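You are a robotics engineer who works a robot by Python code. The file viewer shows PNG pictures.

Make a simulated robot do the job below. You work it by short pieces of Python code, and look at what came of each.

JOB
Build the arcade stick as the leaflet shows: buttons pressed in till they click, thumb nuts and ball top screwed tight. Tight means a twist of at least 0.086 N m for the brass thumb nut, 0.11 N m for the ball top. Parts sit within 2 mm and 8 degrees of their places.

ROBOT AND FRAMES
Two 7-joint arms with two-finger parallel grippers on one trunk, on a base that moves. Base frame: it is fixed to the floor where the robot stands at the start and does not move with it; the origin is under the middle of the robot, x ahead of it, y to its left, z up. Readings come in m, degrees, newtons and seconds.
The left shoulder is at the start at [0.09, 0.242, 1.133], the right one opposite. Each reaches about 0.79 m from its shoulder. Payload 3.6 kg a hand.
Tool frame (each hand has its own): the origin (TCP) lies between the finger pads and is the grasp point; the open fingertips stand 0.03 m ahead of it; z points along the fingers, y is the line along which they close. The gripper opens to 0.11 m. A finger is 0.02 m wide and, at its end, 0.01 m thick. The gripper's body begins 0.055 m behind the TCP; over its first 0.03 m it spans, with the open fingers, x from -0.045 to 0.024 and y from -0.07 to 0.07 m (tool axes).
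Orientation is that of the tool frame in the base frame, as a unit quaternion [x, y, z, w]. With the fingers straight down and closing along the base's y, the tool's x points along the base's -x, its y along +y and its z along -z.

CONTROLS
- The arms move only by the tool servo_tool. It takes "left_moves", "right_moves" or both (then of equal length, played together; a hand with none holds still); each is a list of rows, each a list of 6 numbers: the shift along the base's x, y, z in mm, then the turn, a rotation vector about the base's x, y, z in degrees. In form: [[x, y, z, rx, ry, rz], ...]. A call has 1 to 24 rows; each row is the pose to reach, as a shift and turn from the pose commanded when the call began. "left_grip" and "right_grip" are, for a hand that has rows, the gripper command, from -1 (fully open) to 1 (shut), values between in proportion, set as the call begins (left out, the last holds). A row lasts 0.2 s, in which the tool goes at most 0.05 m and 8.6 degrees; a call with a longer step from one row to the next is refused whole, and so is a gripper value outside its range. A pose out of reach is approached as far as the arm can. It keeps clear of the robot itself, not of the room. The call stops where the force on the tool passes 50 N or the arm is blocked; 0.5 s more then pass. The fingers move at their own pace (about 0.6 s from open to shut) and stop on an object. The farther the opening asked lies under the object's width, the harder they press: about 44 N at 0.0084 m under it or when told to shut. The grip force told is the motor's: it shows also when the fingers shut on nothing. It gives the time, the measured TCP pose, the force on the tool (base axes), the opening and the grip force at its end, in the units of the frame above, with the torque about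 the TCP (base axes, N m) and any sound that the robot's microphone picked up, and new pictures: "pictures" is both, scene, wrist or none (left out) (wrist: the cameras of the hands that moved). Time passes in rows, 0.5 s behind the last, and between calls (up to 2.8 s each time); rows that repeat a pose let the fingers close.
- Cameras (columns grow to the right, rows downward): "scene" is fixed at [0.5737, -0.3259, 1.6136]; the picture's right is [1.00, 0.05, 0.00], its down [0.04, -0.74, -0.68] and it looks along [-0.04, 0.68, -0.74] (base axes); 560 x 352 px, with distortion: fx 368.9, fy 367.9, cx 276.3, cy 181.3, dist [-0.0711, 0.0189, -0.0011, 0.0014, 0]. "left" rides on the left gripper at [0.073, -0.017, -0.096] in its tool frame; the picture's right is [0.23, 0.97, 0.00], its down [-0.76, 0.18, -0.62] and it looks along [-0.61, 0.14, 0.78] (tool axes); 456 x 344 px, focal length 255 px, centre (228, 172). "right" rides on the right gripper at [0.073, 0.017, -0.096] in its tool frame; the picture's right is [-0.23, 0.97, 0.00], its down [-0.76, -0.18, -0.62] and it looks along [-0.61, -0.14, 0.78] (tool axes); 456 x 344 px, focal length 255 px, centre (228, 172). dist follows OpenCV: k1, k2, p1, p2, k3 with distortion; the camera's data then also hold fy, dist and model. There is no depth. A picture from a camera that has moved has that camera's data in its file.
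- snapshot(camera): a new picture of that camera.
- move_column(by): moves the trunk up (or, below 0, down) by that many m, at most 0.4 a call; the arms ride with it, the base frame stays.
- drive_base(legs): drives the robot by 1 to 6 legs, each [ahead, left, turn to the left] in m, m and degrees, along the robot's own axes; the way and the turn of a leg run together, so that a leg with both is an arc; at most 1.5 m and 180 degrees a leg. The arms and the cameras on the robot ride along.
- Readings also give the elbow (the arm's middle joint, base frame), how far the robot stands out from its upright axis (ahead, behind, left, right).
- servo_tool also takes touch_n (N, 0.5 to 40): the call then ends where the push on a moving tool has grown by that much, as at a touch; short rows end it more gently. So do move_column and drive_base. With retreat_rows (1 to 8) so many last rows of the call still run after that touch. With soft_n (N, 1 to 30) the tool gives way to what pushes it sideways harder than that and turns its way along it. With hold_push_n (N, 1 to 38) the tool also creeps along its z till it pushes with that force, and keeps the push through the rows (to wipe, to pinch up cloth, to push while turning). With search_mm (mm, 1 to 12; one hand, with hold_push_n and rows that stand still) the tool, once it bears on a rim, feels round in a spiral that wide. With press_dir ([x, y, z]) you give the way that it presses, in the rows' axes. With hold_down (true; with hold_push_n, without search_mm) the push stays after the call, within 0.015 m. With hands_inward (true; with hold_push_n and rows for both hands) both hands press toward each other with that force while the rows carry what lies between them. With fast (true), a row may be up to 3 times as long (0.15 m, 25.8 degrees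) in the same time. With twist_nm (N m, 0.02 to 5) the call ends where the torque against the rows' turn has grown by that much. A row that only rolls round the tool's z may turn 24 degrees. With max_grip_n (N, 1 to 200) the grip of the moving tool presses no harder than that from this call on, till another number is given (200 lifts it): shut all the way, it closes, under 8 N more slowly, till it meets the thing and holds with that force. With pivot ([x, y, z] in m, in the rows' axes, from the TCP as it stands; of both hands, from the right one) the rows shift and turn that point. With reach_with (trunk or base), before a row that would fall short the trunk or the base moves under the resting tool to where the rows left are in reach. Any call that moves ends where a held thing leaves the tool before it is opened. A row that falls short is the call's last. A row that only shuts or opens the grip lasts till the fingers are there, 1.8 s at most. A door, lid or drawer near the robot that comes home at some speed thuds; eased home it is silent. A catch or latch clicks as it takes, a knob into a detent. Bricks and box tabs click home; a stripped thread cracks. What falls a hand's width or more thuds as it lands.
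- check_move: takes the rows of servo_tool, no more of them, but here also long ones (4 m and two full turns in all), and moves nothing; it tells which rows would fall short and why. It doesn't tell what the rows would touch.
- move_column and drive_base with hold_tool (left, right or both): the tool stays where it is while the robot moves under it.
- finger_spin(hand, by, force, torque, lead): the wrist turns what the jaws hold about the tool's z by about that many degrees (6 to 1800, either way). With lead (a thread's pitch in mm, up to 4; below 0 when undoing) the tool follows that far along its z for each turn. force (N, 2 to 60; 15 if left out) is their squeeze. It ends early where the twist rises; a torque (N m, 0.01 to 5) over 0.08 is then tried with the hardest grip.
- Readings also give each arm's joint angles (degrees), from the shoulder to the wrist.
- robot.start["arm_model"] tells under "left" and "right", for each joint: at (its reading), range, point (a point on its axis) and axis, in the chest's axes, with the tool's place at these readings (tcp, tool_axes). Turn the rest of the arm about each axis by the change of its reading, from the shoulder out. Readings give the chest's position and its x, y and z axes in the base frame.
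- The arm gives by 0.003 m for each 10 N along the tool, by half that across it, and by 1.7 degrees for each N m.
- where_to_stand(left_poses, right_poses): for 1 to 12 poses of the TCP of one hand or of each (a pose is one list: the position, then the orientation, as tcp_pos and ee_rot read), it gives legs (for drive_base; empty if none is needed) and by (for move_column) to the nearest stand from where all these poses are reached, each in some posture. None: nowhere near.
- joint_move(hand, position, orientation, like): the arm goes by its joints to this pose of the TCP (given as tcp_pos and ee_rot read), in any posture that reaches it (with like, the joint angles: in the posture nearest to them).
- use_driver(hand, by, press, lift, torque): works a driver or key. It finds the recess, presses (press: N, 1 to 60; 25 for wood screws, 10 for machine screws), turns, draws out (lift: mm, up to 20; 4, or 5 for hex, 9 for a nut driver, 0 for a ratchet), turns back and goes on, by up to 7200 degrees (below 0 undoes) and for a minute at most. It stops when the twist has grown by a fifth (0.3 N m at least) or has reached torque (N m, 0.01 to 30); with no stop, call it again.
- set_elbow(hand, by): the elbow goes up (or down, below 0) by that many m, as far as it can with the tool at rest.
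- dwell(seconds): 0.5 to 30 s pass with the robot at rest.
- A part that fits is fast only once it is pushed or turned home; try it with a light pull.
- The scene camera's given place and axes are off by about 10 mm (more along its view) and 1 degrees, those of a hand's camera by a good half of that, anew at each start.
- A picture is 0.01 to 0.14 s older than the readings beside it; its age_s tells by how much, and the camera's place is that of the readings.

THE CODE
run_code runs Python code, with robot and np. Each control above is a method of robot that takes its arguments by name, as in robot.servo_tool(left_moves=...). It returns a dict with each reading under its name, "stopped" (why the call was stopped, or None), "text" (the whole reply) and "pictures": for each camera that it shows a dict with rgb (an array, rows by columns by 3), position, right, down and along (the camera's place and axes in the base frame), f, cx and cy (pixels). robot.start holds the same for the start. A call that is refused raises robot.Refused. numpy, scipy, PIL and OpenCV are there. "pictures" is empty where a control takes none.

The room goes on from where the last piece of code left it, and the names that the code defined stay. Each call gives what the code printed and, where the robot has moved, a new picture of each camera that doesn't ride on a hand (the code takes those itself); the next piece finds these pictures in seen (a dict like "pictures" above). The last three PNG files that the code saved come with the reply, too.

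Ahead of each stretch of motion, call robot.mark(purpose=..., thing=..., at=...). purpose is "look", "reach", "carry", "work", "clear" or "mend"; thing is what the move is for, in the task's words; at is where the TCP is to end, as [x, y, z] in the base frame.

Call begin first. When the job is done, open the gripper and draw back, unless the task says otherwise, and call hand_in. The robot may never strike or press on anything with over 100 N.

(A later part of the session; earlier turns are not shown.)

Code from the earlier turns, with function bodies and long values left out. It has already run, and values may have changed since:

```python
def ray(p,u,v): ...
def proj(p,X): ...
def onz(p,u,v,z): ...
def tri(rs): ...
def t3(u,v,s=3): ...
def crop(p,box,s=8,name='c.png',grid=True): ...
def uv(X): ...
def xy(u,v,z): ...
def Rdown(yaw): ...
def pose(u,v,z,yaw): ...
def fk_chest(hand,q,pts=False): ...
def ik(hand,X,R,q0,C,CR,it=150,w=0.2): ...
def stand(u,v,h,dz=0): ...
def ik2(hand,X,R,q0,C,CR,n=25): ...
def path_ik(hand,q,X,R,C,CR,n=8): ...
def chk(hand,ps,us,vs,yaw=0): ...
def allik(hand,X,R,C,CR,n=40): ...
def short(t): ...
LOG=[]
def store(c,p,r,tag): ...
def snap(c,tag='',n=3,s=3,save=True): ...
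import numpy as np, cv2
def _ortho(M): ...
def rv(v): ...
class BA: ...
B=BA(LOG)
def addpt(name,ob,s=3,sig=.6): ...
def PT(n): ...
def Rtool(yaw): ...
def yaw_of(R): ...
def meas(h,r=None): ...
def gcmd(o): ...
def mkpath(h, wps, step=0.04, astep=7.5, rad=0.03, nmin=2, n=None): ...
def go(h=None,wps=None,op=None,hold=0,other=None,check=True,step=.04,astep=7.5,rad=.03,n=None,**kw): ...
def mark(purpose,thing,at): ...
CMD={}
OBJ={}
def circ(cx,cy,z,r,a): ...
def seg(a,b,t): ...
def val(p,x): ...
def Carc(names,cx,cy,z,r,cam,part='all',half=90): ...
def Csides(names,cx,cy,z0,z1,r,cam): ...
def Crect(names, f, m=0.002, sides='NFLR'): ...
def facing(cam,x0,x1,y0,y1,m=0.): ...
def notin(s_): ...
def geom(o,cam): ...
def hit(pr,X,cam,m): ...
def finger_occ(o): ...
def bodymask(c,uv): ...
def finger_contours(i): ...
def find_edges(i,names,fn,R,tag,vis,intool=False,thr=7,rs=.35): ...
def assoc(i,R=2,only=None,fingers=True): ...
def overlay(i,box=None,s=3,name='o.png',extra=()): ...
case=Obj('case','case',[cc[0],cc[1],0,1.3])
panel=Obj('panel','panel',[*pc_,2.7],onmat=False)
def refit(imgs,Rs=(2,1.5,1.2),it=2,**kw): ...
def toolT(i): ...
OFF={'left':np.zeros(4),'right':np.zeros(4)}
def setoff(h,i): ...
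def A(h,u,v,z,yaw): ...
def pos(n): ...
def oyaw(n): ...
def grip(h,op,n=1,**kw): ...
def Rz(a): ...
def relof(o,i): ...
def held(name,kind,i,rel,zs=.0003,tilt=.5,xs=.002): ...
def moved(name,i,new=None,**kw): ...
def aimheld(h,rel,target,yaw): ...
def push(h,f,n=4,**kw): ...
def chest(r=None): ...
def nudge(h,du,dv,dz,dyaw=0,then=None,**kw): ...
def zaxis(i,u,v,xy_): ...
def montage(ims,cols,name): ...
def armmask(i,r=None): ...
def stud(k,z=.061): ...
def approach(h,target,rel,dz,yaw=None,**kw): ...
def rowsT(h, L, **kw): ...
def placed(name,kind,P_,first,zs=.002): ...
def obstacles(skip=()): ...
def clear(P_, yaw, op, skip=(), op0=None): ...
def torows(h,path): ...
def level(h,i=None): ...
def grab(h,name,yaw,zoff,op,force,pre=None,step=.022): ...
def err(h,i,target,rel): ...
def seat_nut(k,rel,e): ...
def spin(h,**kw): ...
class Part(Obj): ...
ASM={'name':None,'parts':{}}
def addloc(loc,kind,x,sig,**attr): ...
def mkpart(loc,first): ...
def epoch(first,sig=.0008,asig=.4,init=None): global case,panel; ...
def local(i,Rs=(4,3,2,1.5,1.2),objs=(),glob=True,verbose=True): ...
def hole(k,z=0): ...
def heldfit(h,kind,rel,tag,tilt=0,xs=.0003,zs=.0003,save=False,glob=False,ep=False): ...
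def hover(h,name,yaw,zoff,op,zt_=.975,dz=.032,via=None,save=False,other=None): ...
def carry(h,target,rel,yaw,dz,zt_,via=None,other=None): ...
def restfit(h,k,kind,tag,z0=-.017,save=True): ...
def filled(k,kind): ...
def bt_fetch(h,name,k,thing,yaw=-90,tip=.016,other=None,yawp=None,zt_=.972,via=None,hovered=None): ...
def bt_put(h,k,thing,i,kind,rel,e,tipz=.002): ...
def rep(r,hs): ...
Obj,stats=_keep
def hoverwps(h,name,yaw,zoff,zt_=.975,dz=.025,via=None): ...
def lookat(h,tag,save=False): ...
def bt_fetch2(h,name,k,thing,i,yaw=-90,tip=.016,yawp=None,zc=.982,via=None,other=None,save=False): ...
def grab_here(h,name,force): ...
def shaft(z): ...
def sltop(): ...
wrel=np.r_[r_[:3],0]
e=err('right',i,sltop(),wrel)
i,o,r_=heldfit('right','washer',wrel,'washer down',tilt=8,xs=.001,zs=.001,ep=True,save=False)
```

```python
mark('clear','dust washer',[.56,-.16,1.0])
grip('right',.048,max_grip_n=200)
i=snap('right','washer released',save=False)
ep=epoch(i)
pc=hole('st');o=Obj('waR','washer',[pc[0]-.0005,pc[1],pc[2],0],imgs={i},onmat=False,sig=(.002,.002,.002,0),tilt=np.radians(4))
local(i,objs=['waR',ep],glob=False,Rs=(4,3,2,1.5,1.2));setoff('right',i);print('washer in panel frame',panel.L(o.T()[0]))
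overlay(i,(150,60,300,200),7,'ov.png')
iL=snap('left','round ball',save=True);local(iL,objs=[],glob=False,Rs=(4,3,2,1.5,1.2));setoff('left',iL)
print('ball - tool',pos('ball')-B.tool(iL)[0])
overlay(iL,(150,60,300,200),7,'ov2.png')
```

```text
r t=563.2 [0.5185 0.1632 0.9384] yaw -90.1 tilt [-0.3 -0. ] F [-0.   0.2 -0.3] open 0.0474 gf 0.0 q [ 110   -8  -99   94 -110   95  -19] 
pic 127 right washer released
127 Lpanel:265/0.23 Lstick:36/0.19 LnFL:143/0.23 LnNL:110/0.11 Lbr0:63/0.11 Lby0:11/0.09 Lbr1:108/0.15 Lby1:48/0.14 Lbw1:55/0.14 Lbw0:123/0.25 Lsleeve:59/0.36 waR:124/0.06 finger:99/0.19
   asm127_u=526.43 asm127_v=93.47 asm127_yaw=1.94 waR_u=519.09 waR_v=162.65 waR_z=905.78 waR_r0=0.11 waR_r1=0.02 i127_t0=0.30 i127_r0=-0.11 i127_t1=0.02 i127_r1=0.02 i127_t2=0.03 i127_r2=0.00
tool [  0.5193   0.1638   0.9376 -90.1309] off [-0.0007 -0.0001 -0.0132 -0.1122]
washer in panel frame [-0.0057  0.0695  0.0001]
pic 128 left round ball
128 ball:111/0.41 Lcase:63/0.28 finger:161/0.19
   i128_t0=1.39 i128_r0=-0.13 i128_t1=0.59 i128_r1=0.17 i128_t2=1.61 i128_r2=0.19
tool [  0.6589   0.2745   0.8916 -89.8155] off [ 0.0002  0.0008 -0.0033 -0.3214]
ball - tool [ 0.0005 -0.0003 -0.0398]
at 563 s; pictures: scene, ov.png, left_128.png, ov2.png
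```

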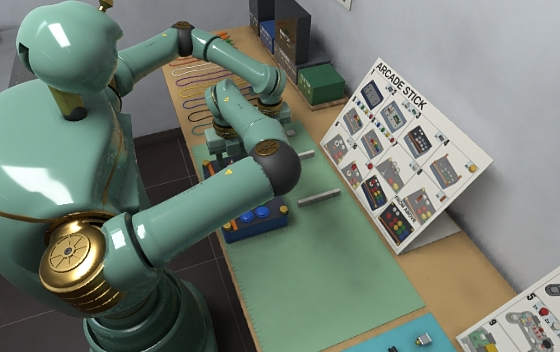

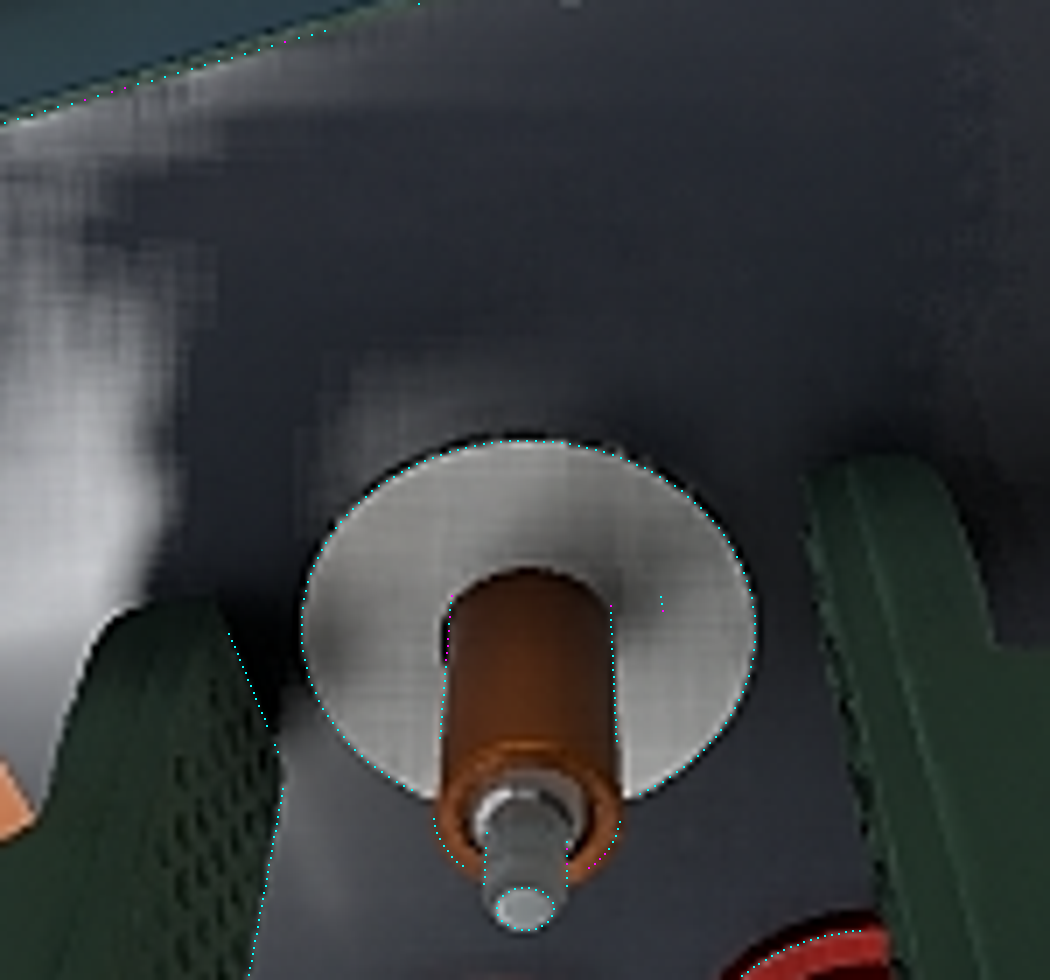

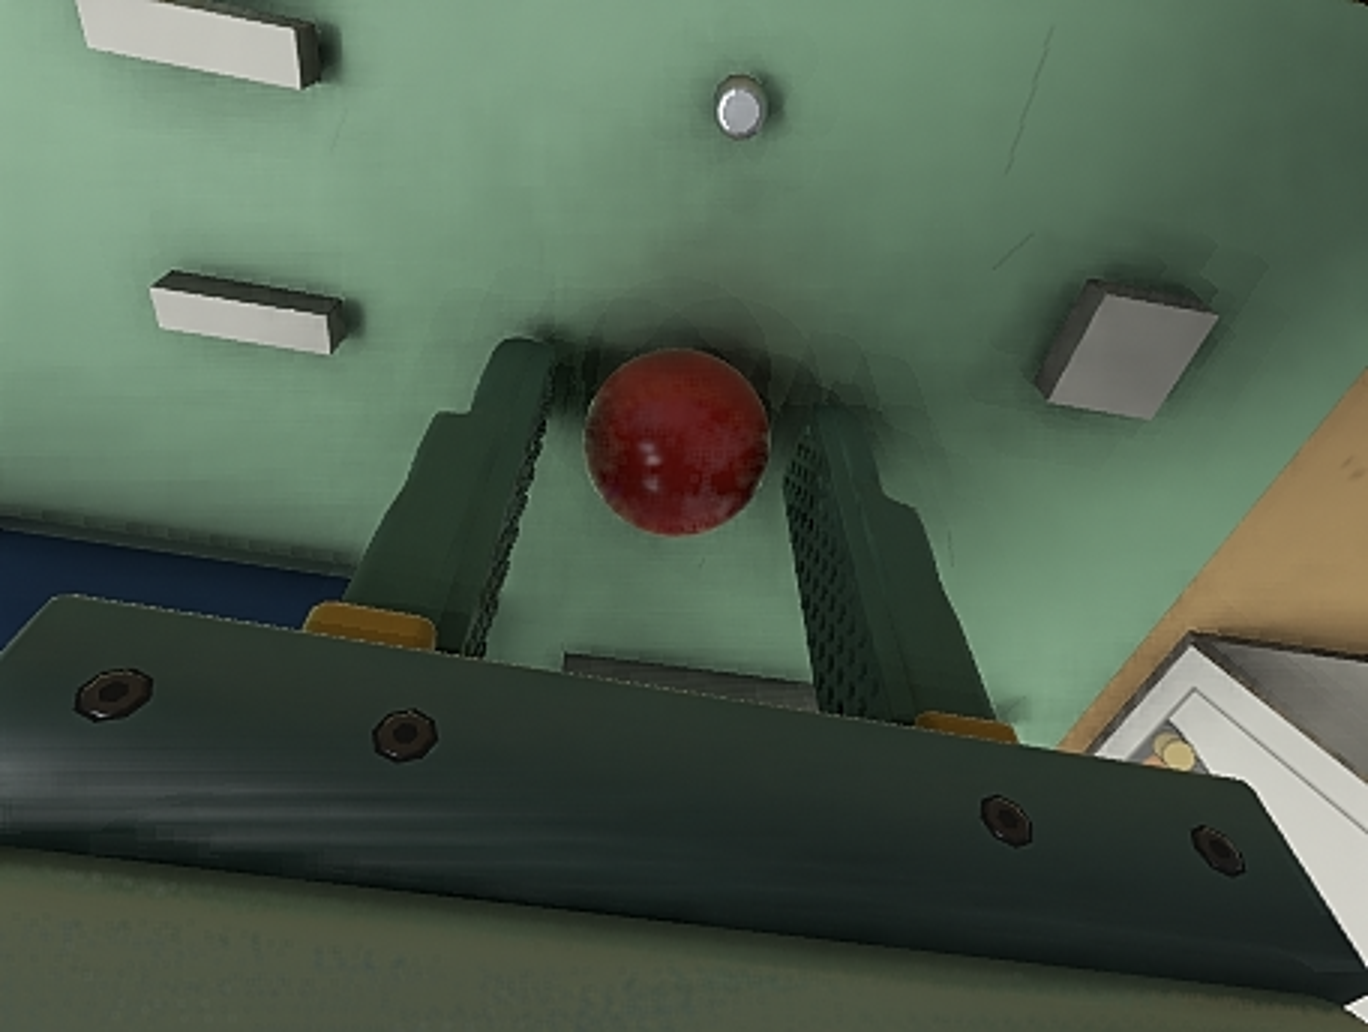

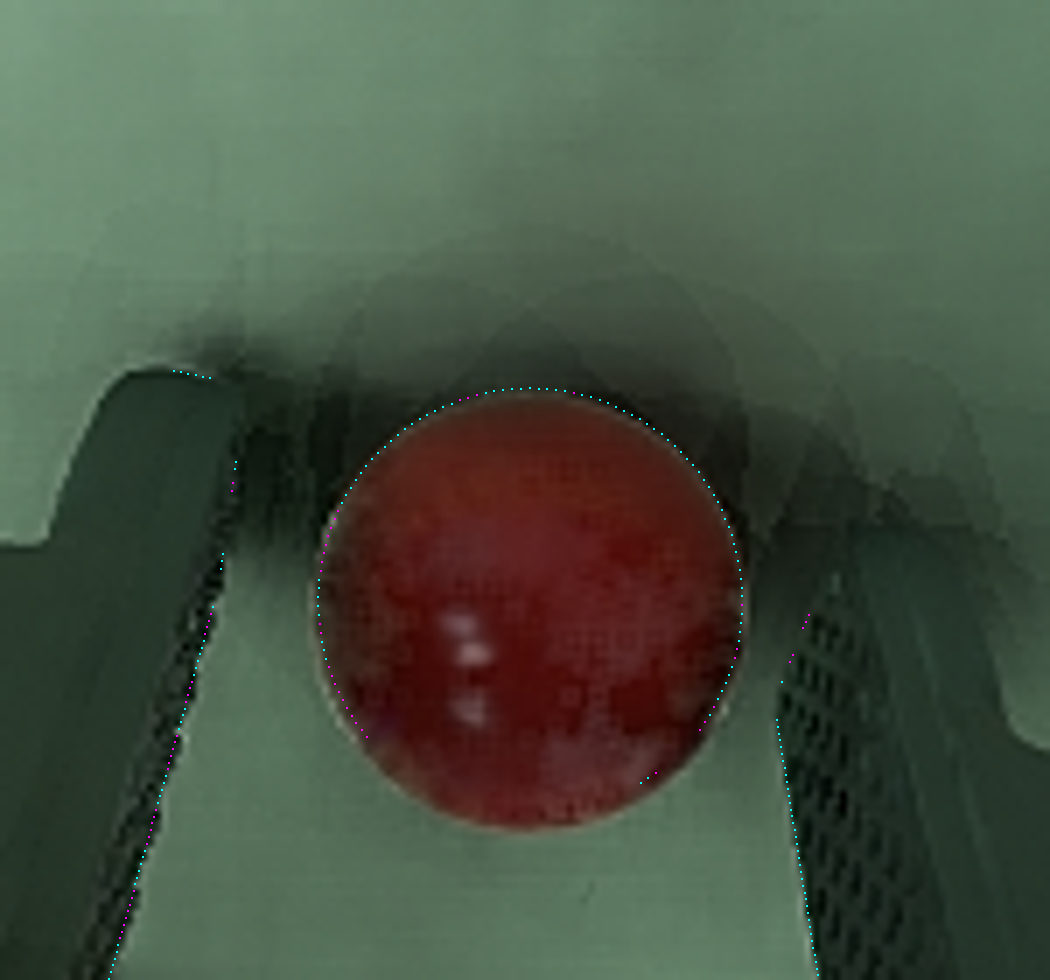

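```python
lp=case.L(o.T()[0]);addloc('Lwasher','washer',[lp[0],lp[1],hole('st')[2]-B.p['zt'],0],(.0005,.0005,.0003,0));mkpart('Lwasher',len(LOG))
mark('reach','ball top',pos('ball')+[0,0,.038])
OFF['left'][:3]=[-.0002,.0004,-.005]
grip('left',0,max_grip_n=16)
i=snap('left','ball gripped',save=False);LOG[i]['free']=False;OBJ['ball'].last=i-1
brel=np.array([0.,0,-.038,0]);tip=shaft(B.p['sk_h2'])
mark('carry','ball top',tip+[0,0,.034])
c=CMD['right'].copy();zr=.99-OFF['right'][2]
wr=[(c[0],c[1],zr,c[3]),(.56,-.17,zr+.01,c[3])]
OFF['left'][:3]=[-.0005,.0001,-.0049]
carry('left',tip,brel,-90,.004,.998,other=('right',wr,.06))
i,o,r_=heldfit('left','ball',brel,'ball over shaft',tilt=0,xs=.001,zs=.0007,ep=True,save=True)
tip=shaft(B.p['sk_h2']);e=err('left',i,tip,r_);print(tip,o.T()[0])
overlay(i,(150,60,300,200),7,'ov.png')
```

```text
l t=565.1 [0.6582 0.2744 0.8904] yaw -90.1 tilt [0.1 0.1] F [-1.1  0.3  3.3] open 0.0337 gf 13.2 q [ 98  46 -96 102 116 -99  -3] 
pic 129 left ball gripped
 l t=567.9 [0.5187 0.1642 0.9835] yaw -90.0 tilt [0.1 0.1] F [-0.4 -0.7 -1.1] open 0.0337 gf 13.2 q [ 116   36  -98  129  131 -100   33] 
 r t=567.9 [ 0.5587 -0.1702  0.9993] yaw -90.1 tilt [-0.2  0. ] F [ 0.5  0.1 -0.2] open 0.0595 gf 0.1 q [ 125   54 -107  125 -108  102  -53] 
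pic 130 left ball over shaft
130 Lpanel:302/0.24 LnFL:89/0.25 LnNL:100/0.15 Lbr0:29/0.08 Lby0:61/0.12 Lbg0:35/0.08 Lbr1:19/0.19 Lby1:73/0.14 Lbg1:30/0.09 Lbw1:30/0.29 Lbw0:96/0.24 Lsleeve:25/0.44 Lwasher:102/0.10 ballH130:118/0.26
   asm130_u=526.65 asm130_v=93.07 asm130_yaw=2.01 i130_t0=-0.22 i130_r0=-0.05 i130_t1=0.39 i130_r1=0.05 i130_t2=-1.50 i130_r2=-0.01 ballH130_u=518.39 ballH130_v=164.04 ballH130_z=945.49
rel [-0.0003 -0.0002 -0.037 ] [0.0142 0.0758]
tool [  0.5186   0.1637   0.9825 -89.9976] off [-0.0013  0.0007 -0.0054 -0.319 ]
err [ 0.0011 -0.0014 -0.0045]
[0.5195 0.1627 0.941 ] [0.5184 0.164  0.9455]
at 568 s; pictures: scene, left_130.png, ov.png
```

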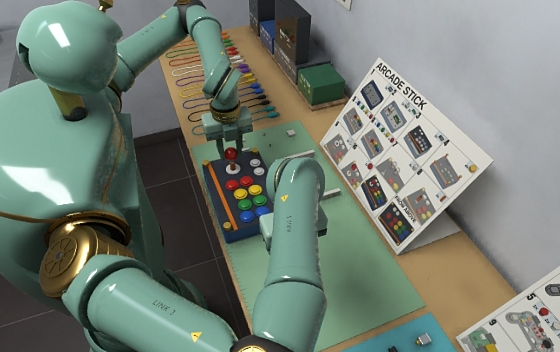

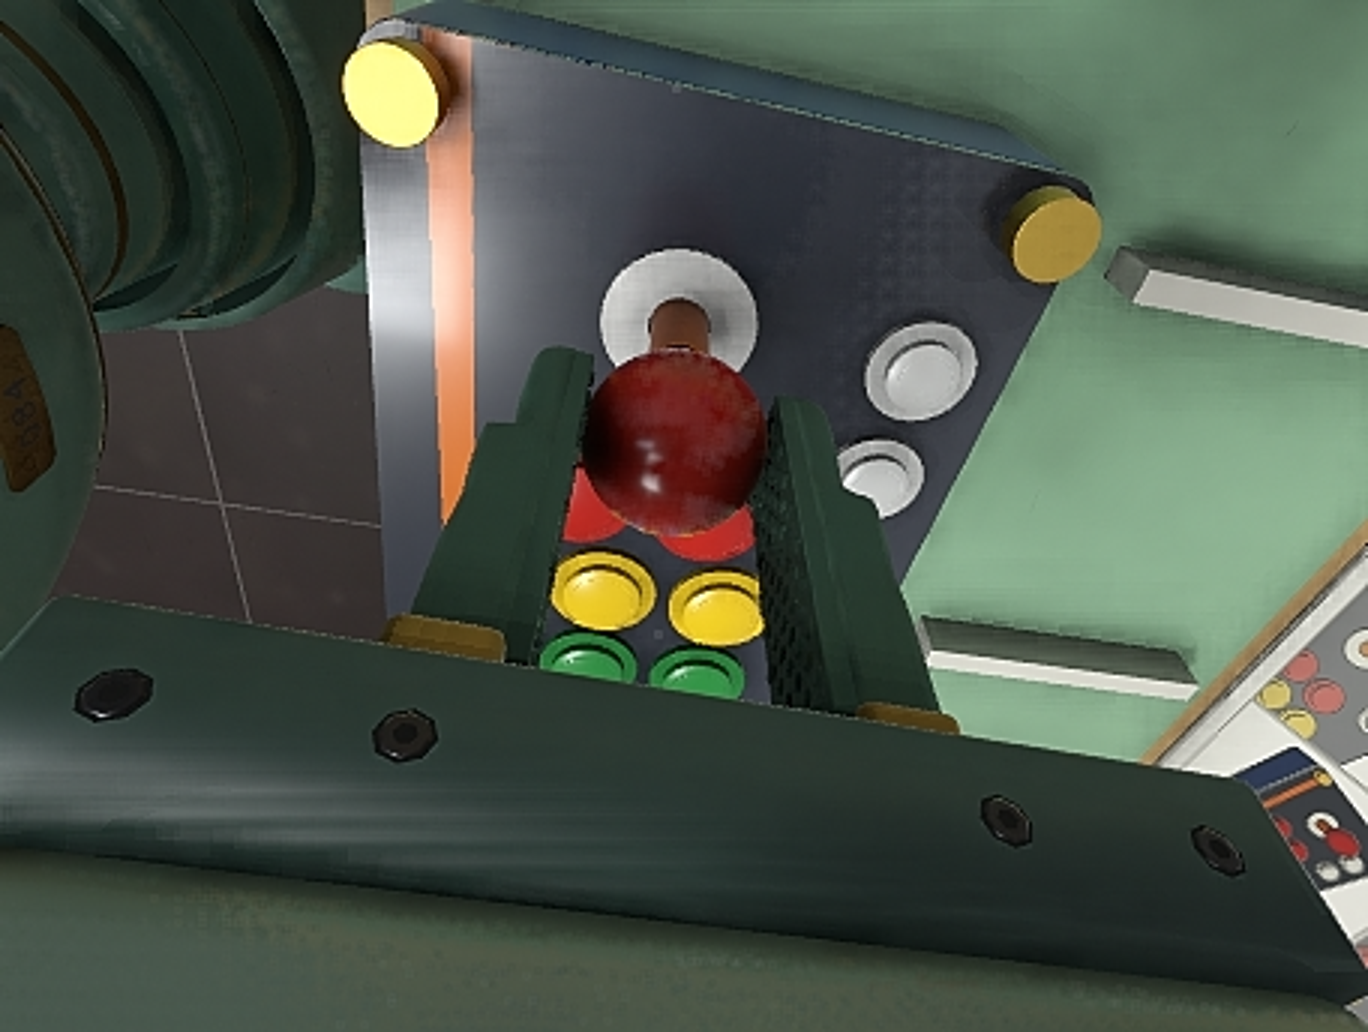

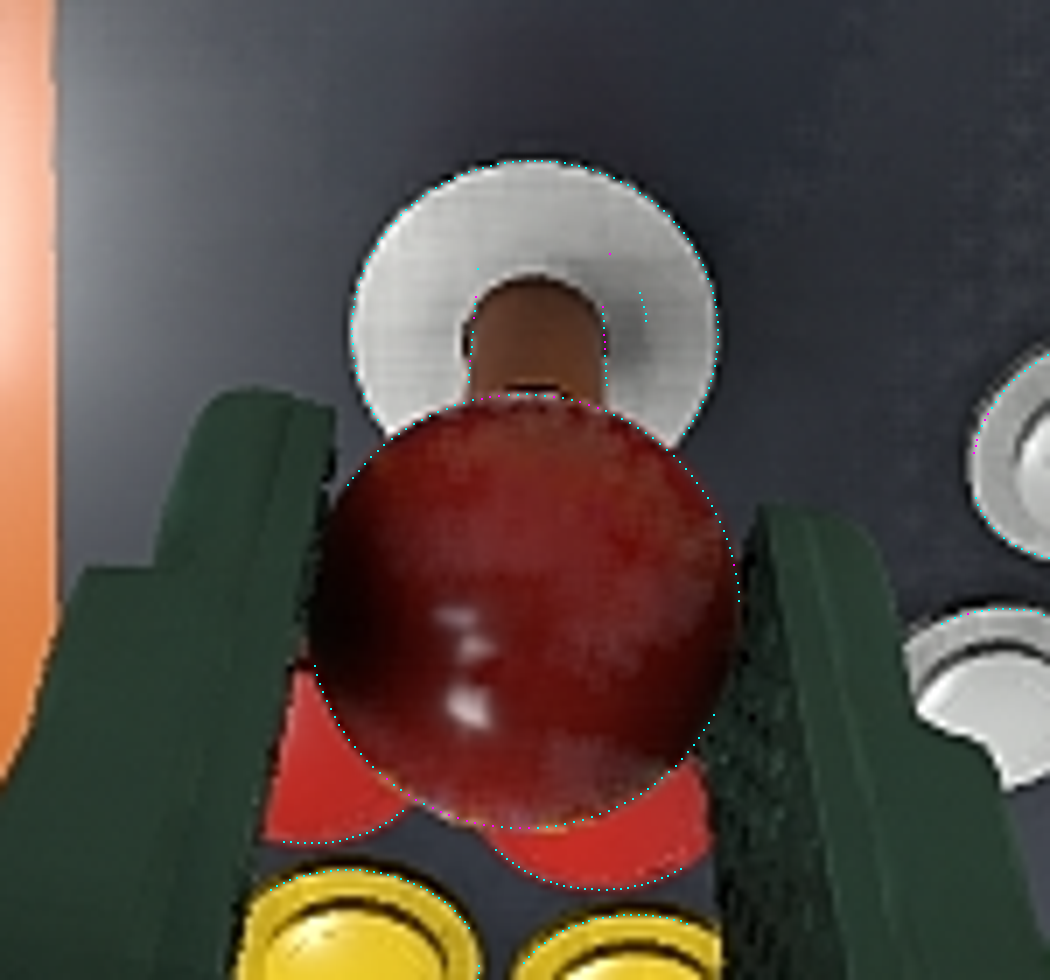

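```python
brel=np.array([0.,0,-.0374,0]);e=err('left',i,tip,brel)
r=nudge('left',e[0],e[1],-.001,0,then=-.012,st=.0015,touch_n=3)
i,o,r_=heldfit('left','ball',brel,'ball on tip',tilt=0,xs=.0005,zs=.0005,ep=True,save=False)
tip=shaft(B.p['sk_h2']);e=err('left',i,tip,brel);print(tip,o.T()[0])
j=snap('scene','ball on',save=False);crop(LOG[j],(190,110,330,200),8,'sc.png')
```

```text
err [ 0.0008 -0.001  -0.0041]
 l t=569.9 [0.5201 0.1628 0.9741] yaw -90.0 tilt [0.1 0.1] F [0.4 0.  0.8] open 0.0337 gf 13.1 q [ 115   36  -98  129  129 -100   33] stopped in row 8 (left hand): the force on the tool changed 
pic 131 left ball on tip
131 Lpanel:307/0.24 LnFL:94/0.16 LnNL:108/0.14 Lbr0:39/0.12 Lby0:65/0.20 Lbg0:27/0.06 Lbr1:24/0.08 Lby1:71/0.14 Lbg1:28/0.10 Lbw1:29/0.24 Lbw0:99/0.22 Lsleeve:18/0.62 Lwasher:90/0.28 ballH131:118/0.33
   asm131_u=526.87 asm131_v=92.99 asm131_yaw=1.97 i131_t0=-0.22 i131_r0=-0.10 i131_t1=0.07 i131_r1=-0.11 i131_t2=-1.37 i131_r2=-0.00 ballH131_u=520.03 ballH131_v=162.89 ballH131_z=936.38
rel [-0.0002 -0.0002 -0.037 ] [0.0509 0.1745]
tool [  0.5201   0.1627   0.9734 -90.0347] off [-0.0006  0.0008 -0.0061 -0.3561]
err [-0.0005 -0.0001  0.005 ]
[0.5197 0.1626 0.941 ] [0.52   0.1629 0.9364]
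pic 132 scene ball on
at 570 s; pictures: scene, sc.png
```

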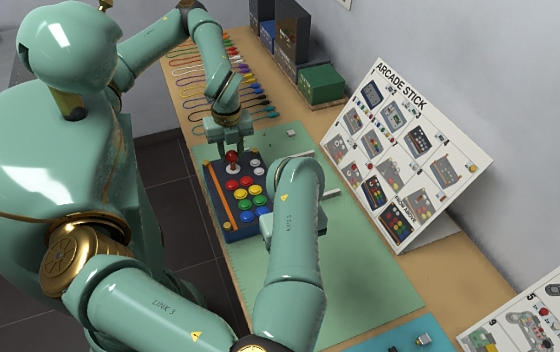

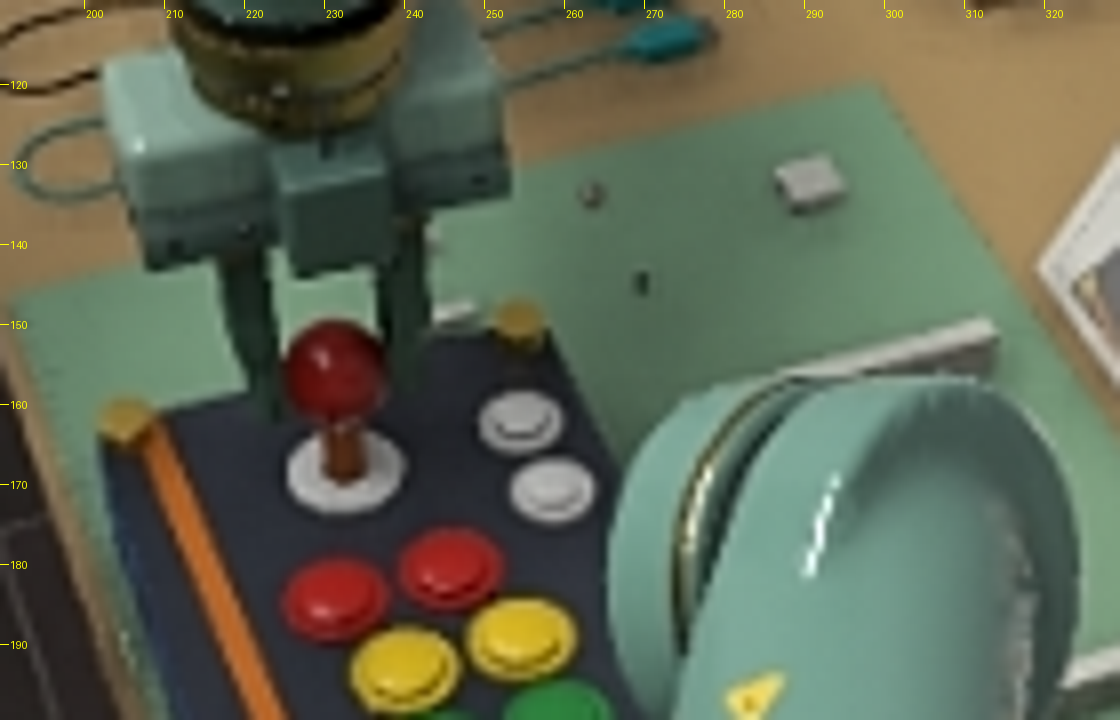

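```python
mark('work','ball top',tip+[0,0,.0275])
r=spin('left',by=1800,force=15,torque=.16,lead=1)
print(r['text'][-700:])
i=snap('left','ball spun',save=True)
j=snap('scene','ball spun',save=False);crop(LOG[j],(190,110,330,250),7,'sc.png')
```

```text
l t=631.1 [0.5183 0.1642 0.9725] yaw 38.7 tilt [ 0.6 -0.3] F [ 0.8 -0.1  0.5] open 0.0514 gf 0.1 q [  85   33  -67  130  141 -140 -174] fingers rolled: 1130.0 | strokes: 7
, 141.0, -139.9, -173.6]
left_elbow: [0.3024, 0.5977, 1.0706]
right_tcp_pos: [0.5835, 0.0515, 0.9994]
right_ee_rot: [0.56, 0.828, 0.0, -0.001]
right_contact_force: [0.2, 0.0, 1.3]
right_mean force: [0.05, 0.01, -0.25]
right_moment: [0.0, 0.0, 0.01]
right_opening: 0.0595
right_gripper_force: 0.1
right_joint angles: [125.2, 54.0, -107.1, 125.2, -108.5, 101.6, -53.0]
right_elbow: [0.5556, -0.2354, 1.2129]
trunk travel left (down, up): [-0.253, 0.51]
robot x, y, heading: [0.1211, 0.1037, 21.8]
stands out: [0.471, 0.297, 0.458, 0.546]
chest position: [0.1822, 0.1281, 1.14]
chest axes: [[0.9104, 0.3661, -0.1929], [-0.3731, 0.9278, 0.0001], [0.179, 0.0719, 0.9812]]
fingers rolled: 1130.0
strokes: 7
pic 133 left ball spun
pic 134 scene ball spun
at 631 s; pictures: scene, left_133.png, sc.png
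```

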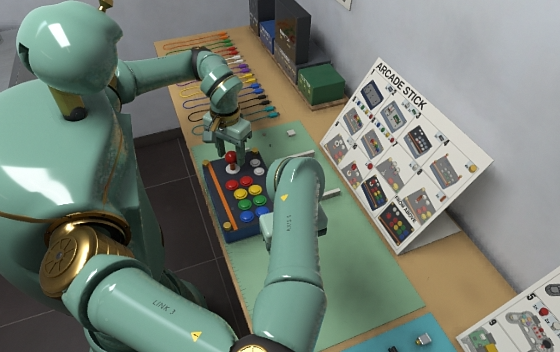

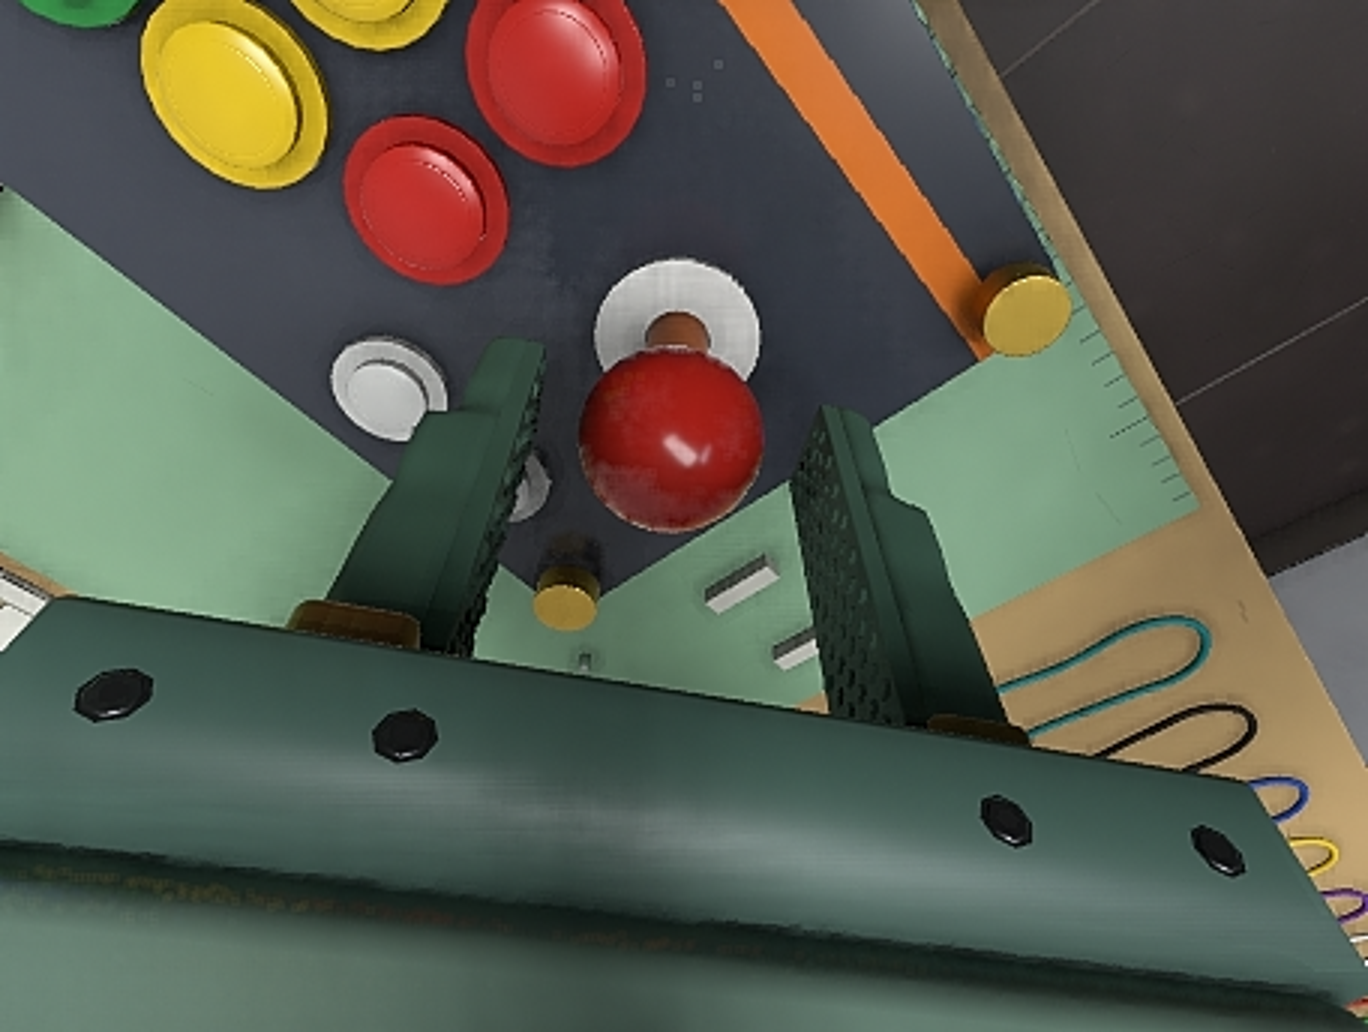

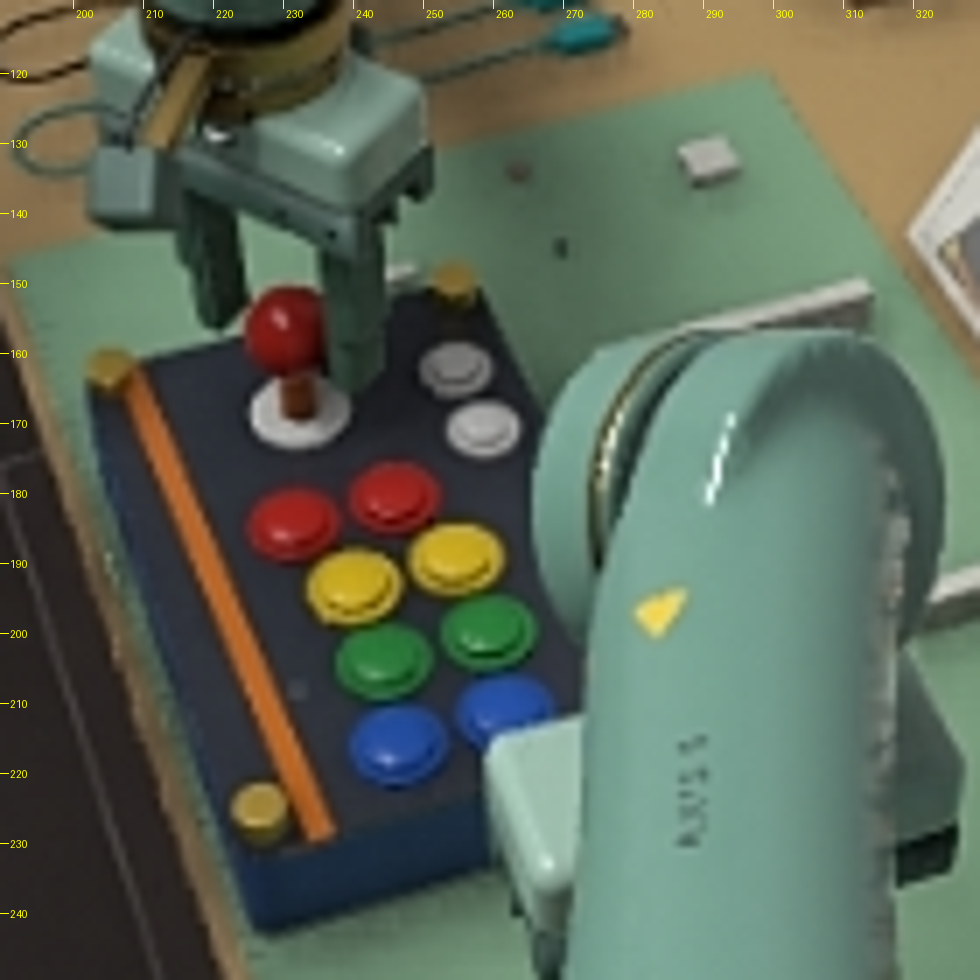

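```python
def ballfit(i,z0):
    ep=epoch(i,sig=.002,asig=1);t=shaft(0)
    local(i,objs=[ep],glob=False,Rs=(5,4,3,2,1.5,1.2),verbose=False)
    t=shaft(0);o=Obj(f'baF{i}','ball',[t[0],t[1],z0,0],imgs={i},onmat=False,sig=(.0003,.0003,.004,0))
    local(i,objs=[ep,f'baF{i}'],glob=False,Rs=(4,3,2,1.5,1.2))
    print('ball - tip',o.T()[0]-shaft(B.p['sk_h2']),'tool',B.tool(i)[0],'shaft',shaft(0));return o
o=ballfit(i,.934);overlay(i,(150,60,300,200),7,'ov.png');print(CMD['left'],OFF['left'])
```

```text
133 Lpanel:174/0.11 LnFL:62/0.20 LnNL:73/0.23 Lbr0:155/0.16 Lby0:154/0.13 Lbg0:26/0.33 Lbr1:128/0.14 Lby1:49/0.13 Lbw1:59/0.50 Lbw0:21/0.21 Lsleeve:20/0.48 Lwasher:103/0.68 finger:148/0.22
133 Lpanel:158/0.12 LnFL:62/0.20 LnNL:73/0.20 Lbr0:155/0.17 Lby0:154/0.13 Lbg0:26/0.32 Lbr1:128/0.13 Lby1:49/0.13 Lbw1:59/0.52 Lbw0:21/0.22 Lsleeve:14/0.44 Lwasher:97/0.69 baF133:150/0.17 finger:148/0.22
   asm133_u=528.27 asm133_v=94.49 asm133_yaw=1.97 i133_t0=0.86 i133_r0=0.09 i133_t1=0.59 i133_r1=-0.13 i133_t2=-1.39 i133_r2=-0.00 baF133_u=520.05 baF133_v=163.27 baF133_z=934.14
ball - tip [-0.0011 -0.0008 -0.0069] tool [0.5195 0.1642 0.9717] shaft [0.5211 0.1641 0.8592]
[   0.5207    0.162     0.9786 -320.976 ] [-0.0006  0.0008 -0.0061 -0.3561]
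at 631 s; pictures: ov.png
```

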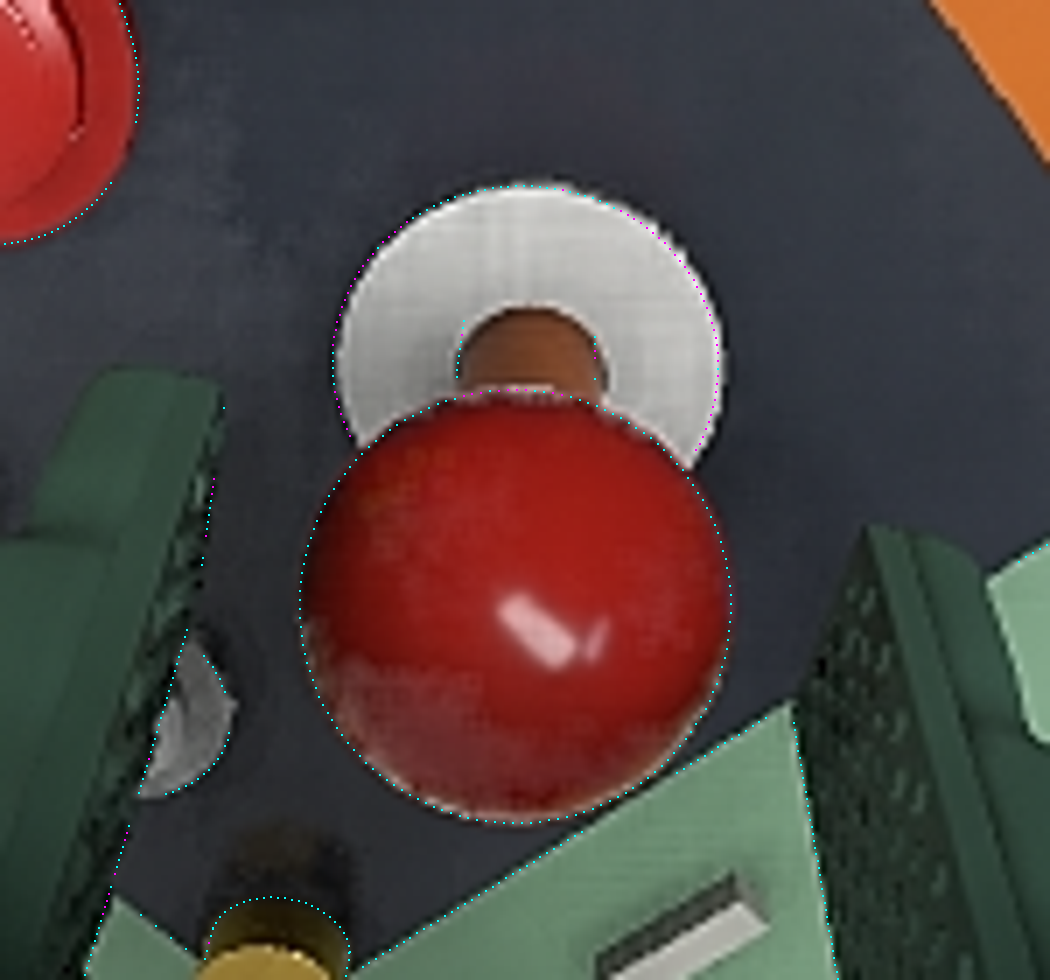

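```python
r=spin('left',by=1800,force=15,torque=.16,lead=1)
print(r['text'][-300:])
i=snap('left','ball spun 2',save=True)
o=ballfit(i,.932)
```

```text
l t=665.2 [0.5181 0.1639 0.9724] yaw 143.9 tilt [0.4 0.2] F [-0.1  0.4 -0.4] open 0.0519 gf 0.0 q [ 108   36  -91  130  130 -108  -88] fingers rolled: 301.0 | strokes: 4 | stopped: the twist at the wrist rose to the torque asked for
t x, y, heading: [0.1212, 0.1037, 21.8]
stands out: [0.471, 0.297, 0.461, 0.546]
chest position: [0.1822, 0.1281, 1.14]
chest axes: [[0.9104, 0.366, -0.1929], [-0.3731, 0.9278, 0.0], [0.179, 0.072, 0.9812]]
fingers rolled: 301.0
strokes: 4
stopped: the twist at the wrist rose to the torque asked for
pic 135 left ball spun 2
135 Lpanel:204/0.14 LnFL:108/0.17 LnNL:52/0.23 Lbr0:168/0.15 Lby0:80/0.13 Lbr1:137/0.12 Lby1:162/0.20 Lbg1:119/0.19 Lbw1:56/0.17 Lbw0:104/0.17 Lsleeve:18/0.44 Lwasher:102/0.41 finger:195/0.22
135 Lpanel:197/0.14 LnFL:108/0.16 LnNL:52/0.22 Lbr0:168/0.16 Lby0:80/0.13 Lbr1:137/0.13 Lby1:162/0.20 Lbg1:119/0.19 Lbw1:56/0.16 Lbw0:104/0.17 Lsleeve:8/0.59 Lwasher:94/0.42 baF135:149/0.17 finger:195/0.22
   asm135_u=525.85 asm135_v=93.35 asm135_yaw=1.91 i135_t0=-0.42 i135_r0=-0.10 i135_t1=0.36 i135_r1=0.10 i135_t2=-1.61 i135_r2=0.01 baF135_u=519.61 baF135_v=162.80 baF135_z=932.57
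ball - tip [ 0.0008 -0.0002 -0.0085] tool [0.5175 0.1632 0.9714] shaft [0.5188 0.163  0.8592]
at 665 s; pictures: scene, left_135.png
```

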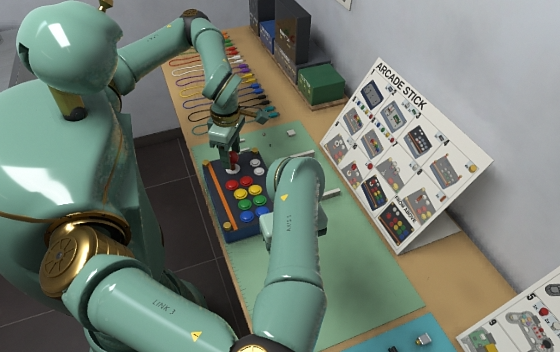

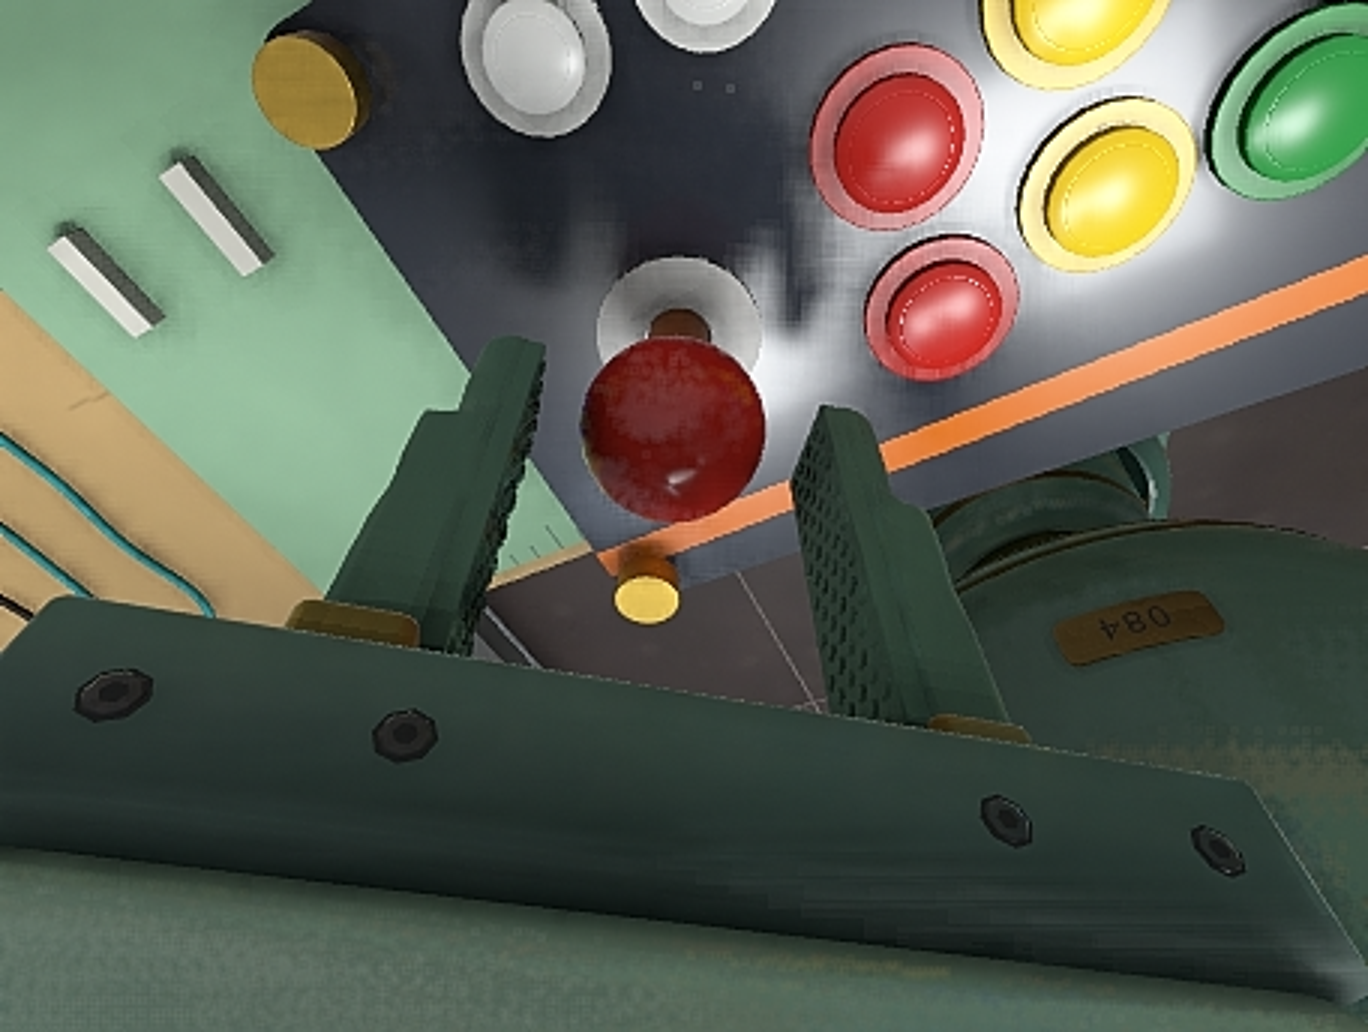

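```python
print(CMD['left'])
q,y,_=meas('left');CMD['left']=np.r_[q[:2],q[2]-OFF['left'][2]-.001,y-360]
c=CMD['left'].copy()
mark('clear','ball top',[.54,.32,1.07])
go('left',[c+[0,0,.07,0],(.54,.32,1.075,-120)],op=.07,rad=.025,astep=8)
i=snap('left','final',save=True)
o=ballfit(i,.932)
j=snap('scene','final',save=False);crop(LOG[j],(190,120,330,250),7,'sc.png')
```

```text
[   0.5207    0.162     0.9785 -215.7796]
 l t=669.0 [0.5413 0.3197 1.0693] yaw -120.0 tilt [-0.3  0.6] F [ 0.2 -0.1  0.1] open 0.0698 gf 0.1 q [ 141   62 -110  125  150 -113  -22] 
pic 136 left final
136 Lcase:95/0.09 Lpanel:130/0.08 LnNL:37/0.10 Lbr0:50/0.09 Lby0:34/0.08 Lbg0:3/0.21 Lbr1:29/0.09 Lby1:23/0.04 Lsleeve:23/0.20 Lwasher:64/0.18 finger:121/0.17
136 Lcase:95/0.09 Lpanel:129/0.08 LnNL:37/0.10 Lbr0:44/0.09 Lby0:34/0.07 Lbg0:3/0.20 Lbr1:14/0.05 Lby1:23/0.04 Lsleeve:20/0.19 Lwasher:62/0.18 baF136:71/0.27 finger:121/0.17
   asm136_u=526.52 asm136_v=92.45 asm136_yaw=2.04 i136_t0=-0.05 i136_r0=0.07 i136_t1=-0.08 i136_r1=0.08 i136_t2=0.21 i136_r2=-0.00 baF136_u=519.14 baF136_v=162.26 baF136_z=932.69
ball - tip [-0.0002  0.0002 -0.0083] tool [0.5405 0.3186 1.07  ] shaft [0.5193 0.162  0.8592]
pic 137 scene final
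at 669 s; pictures: scene, left_136.png, sc.png
```

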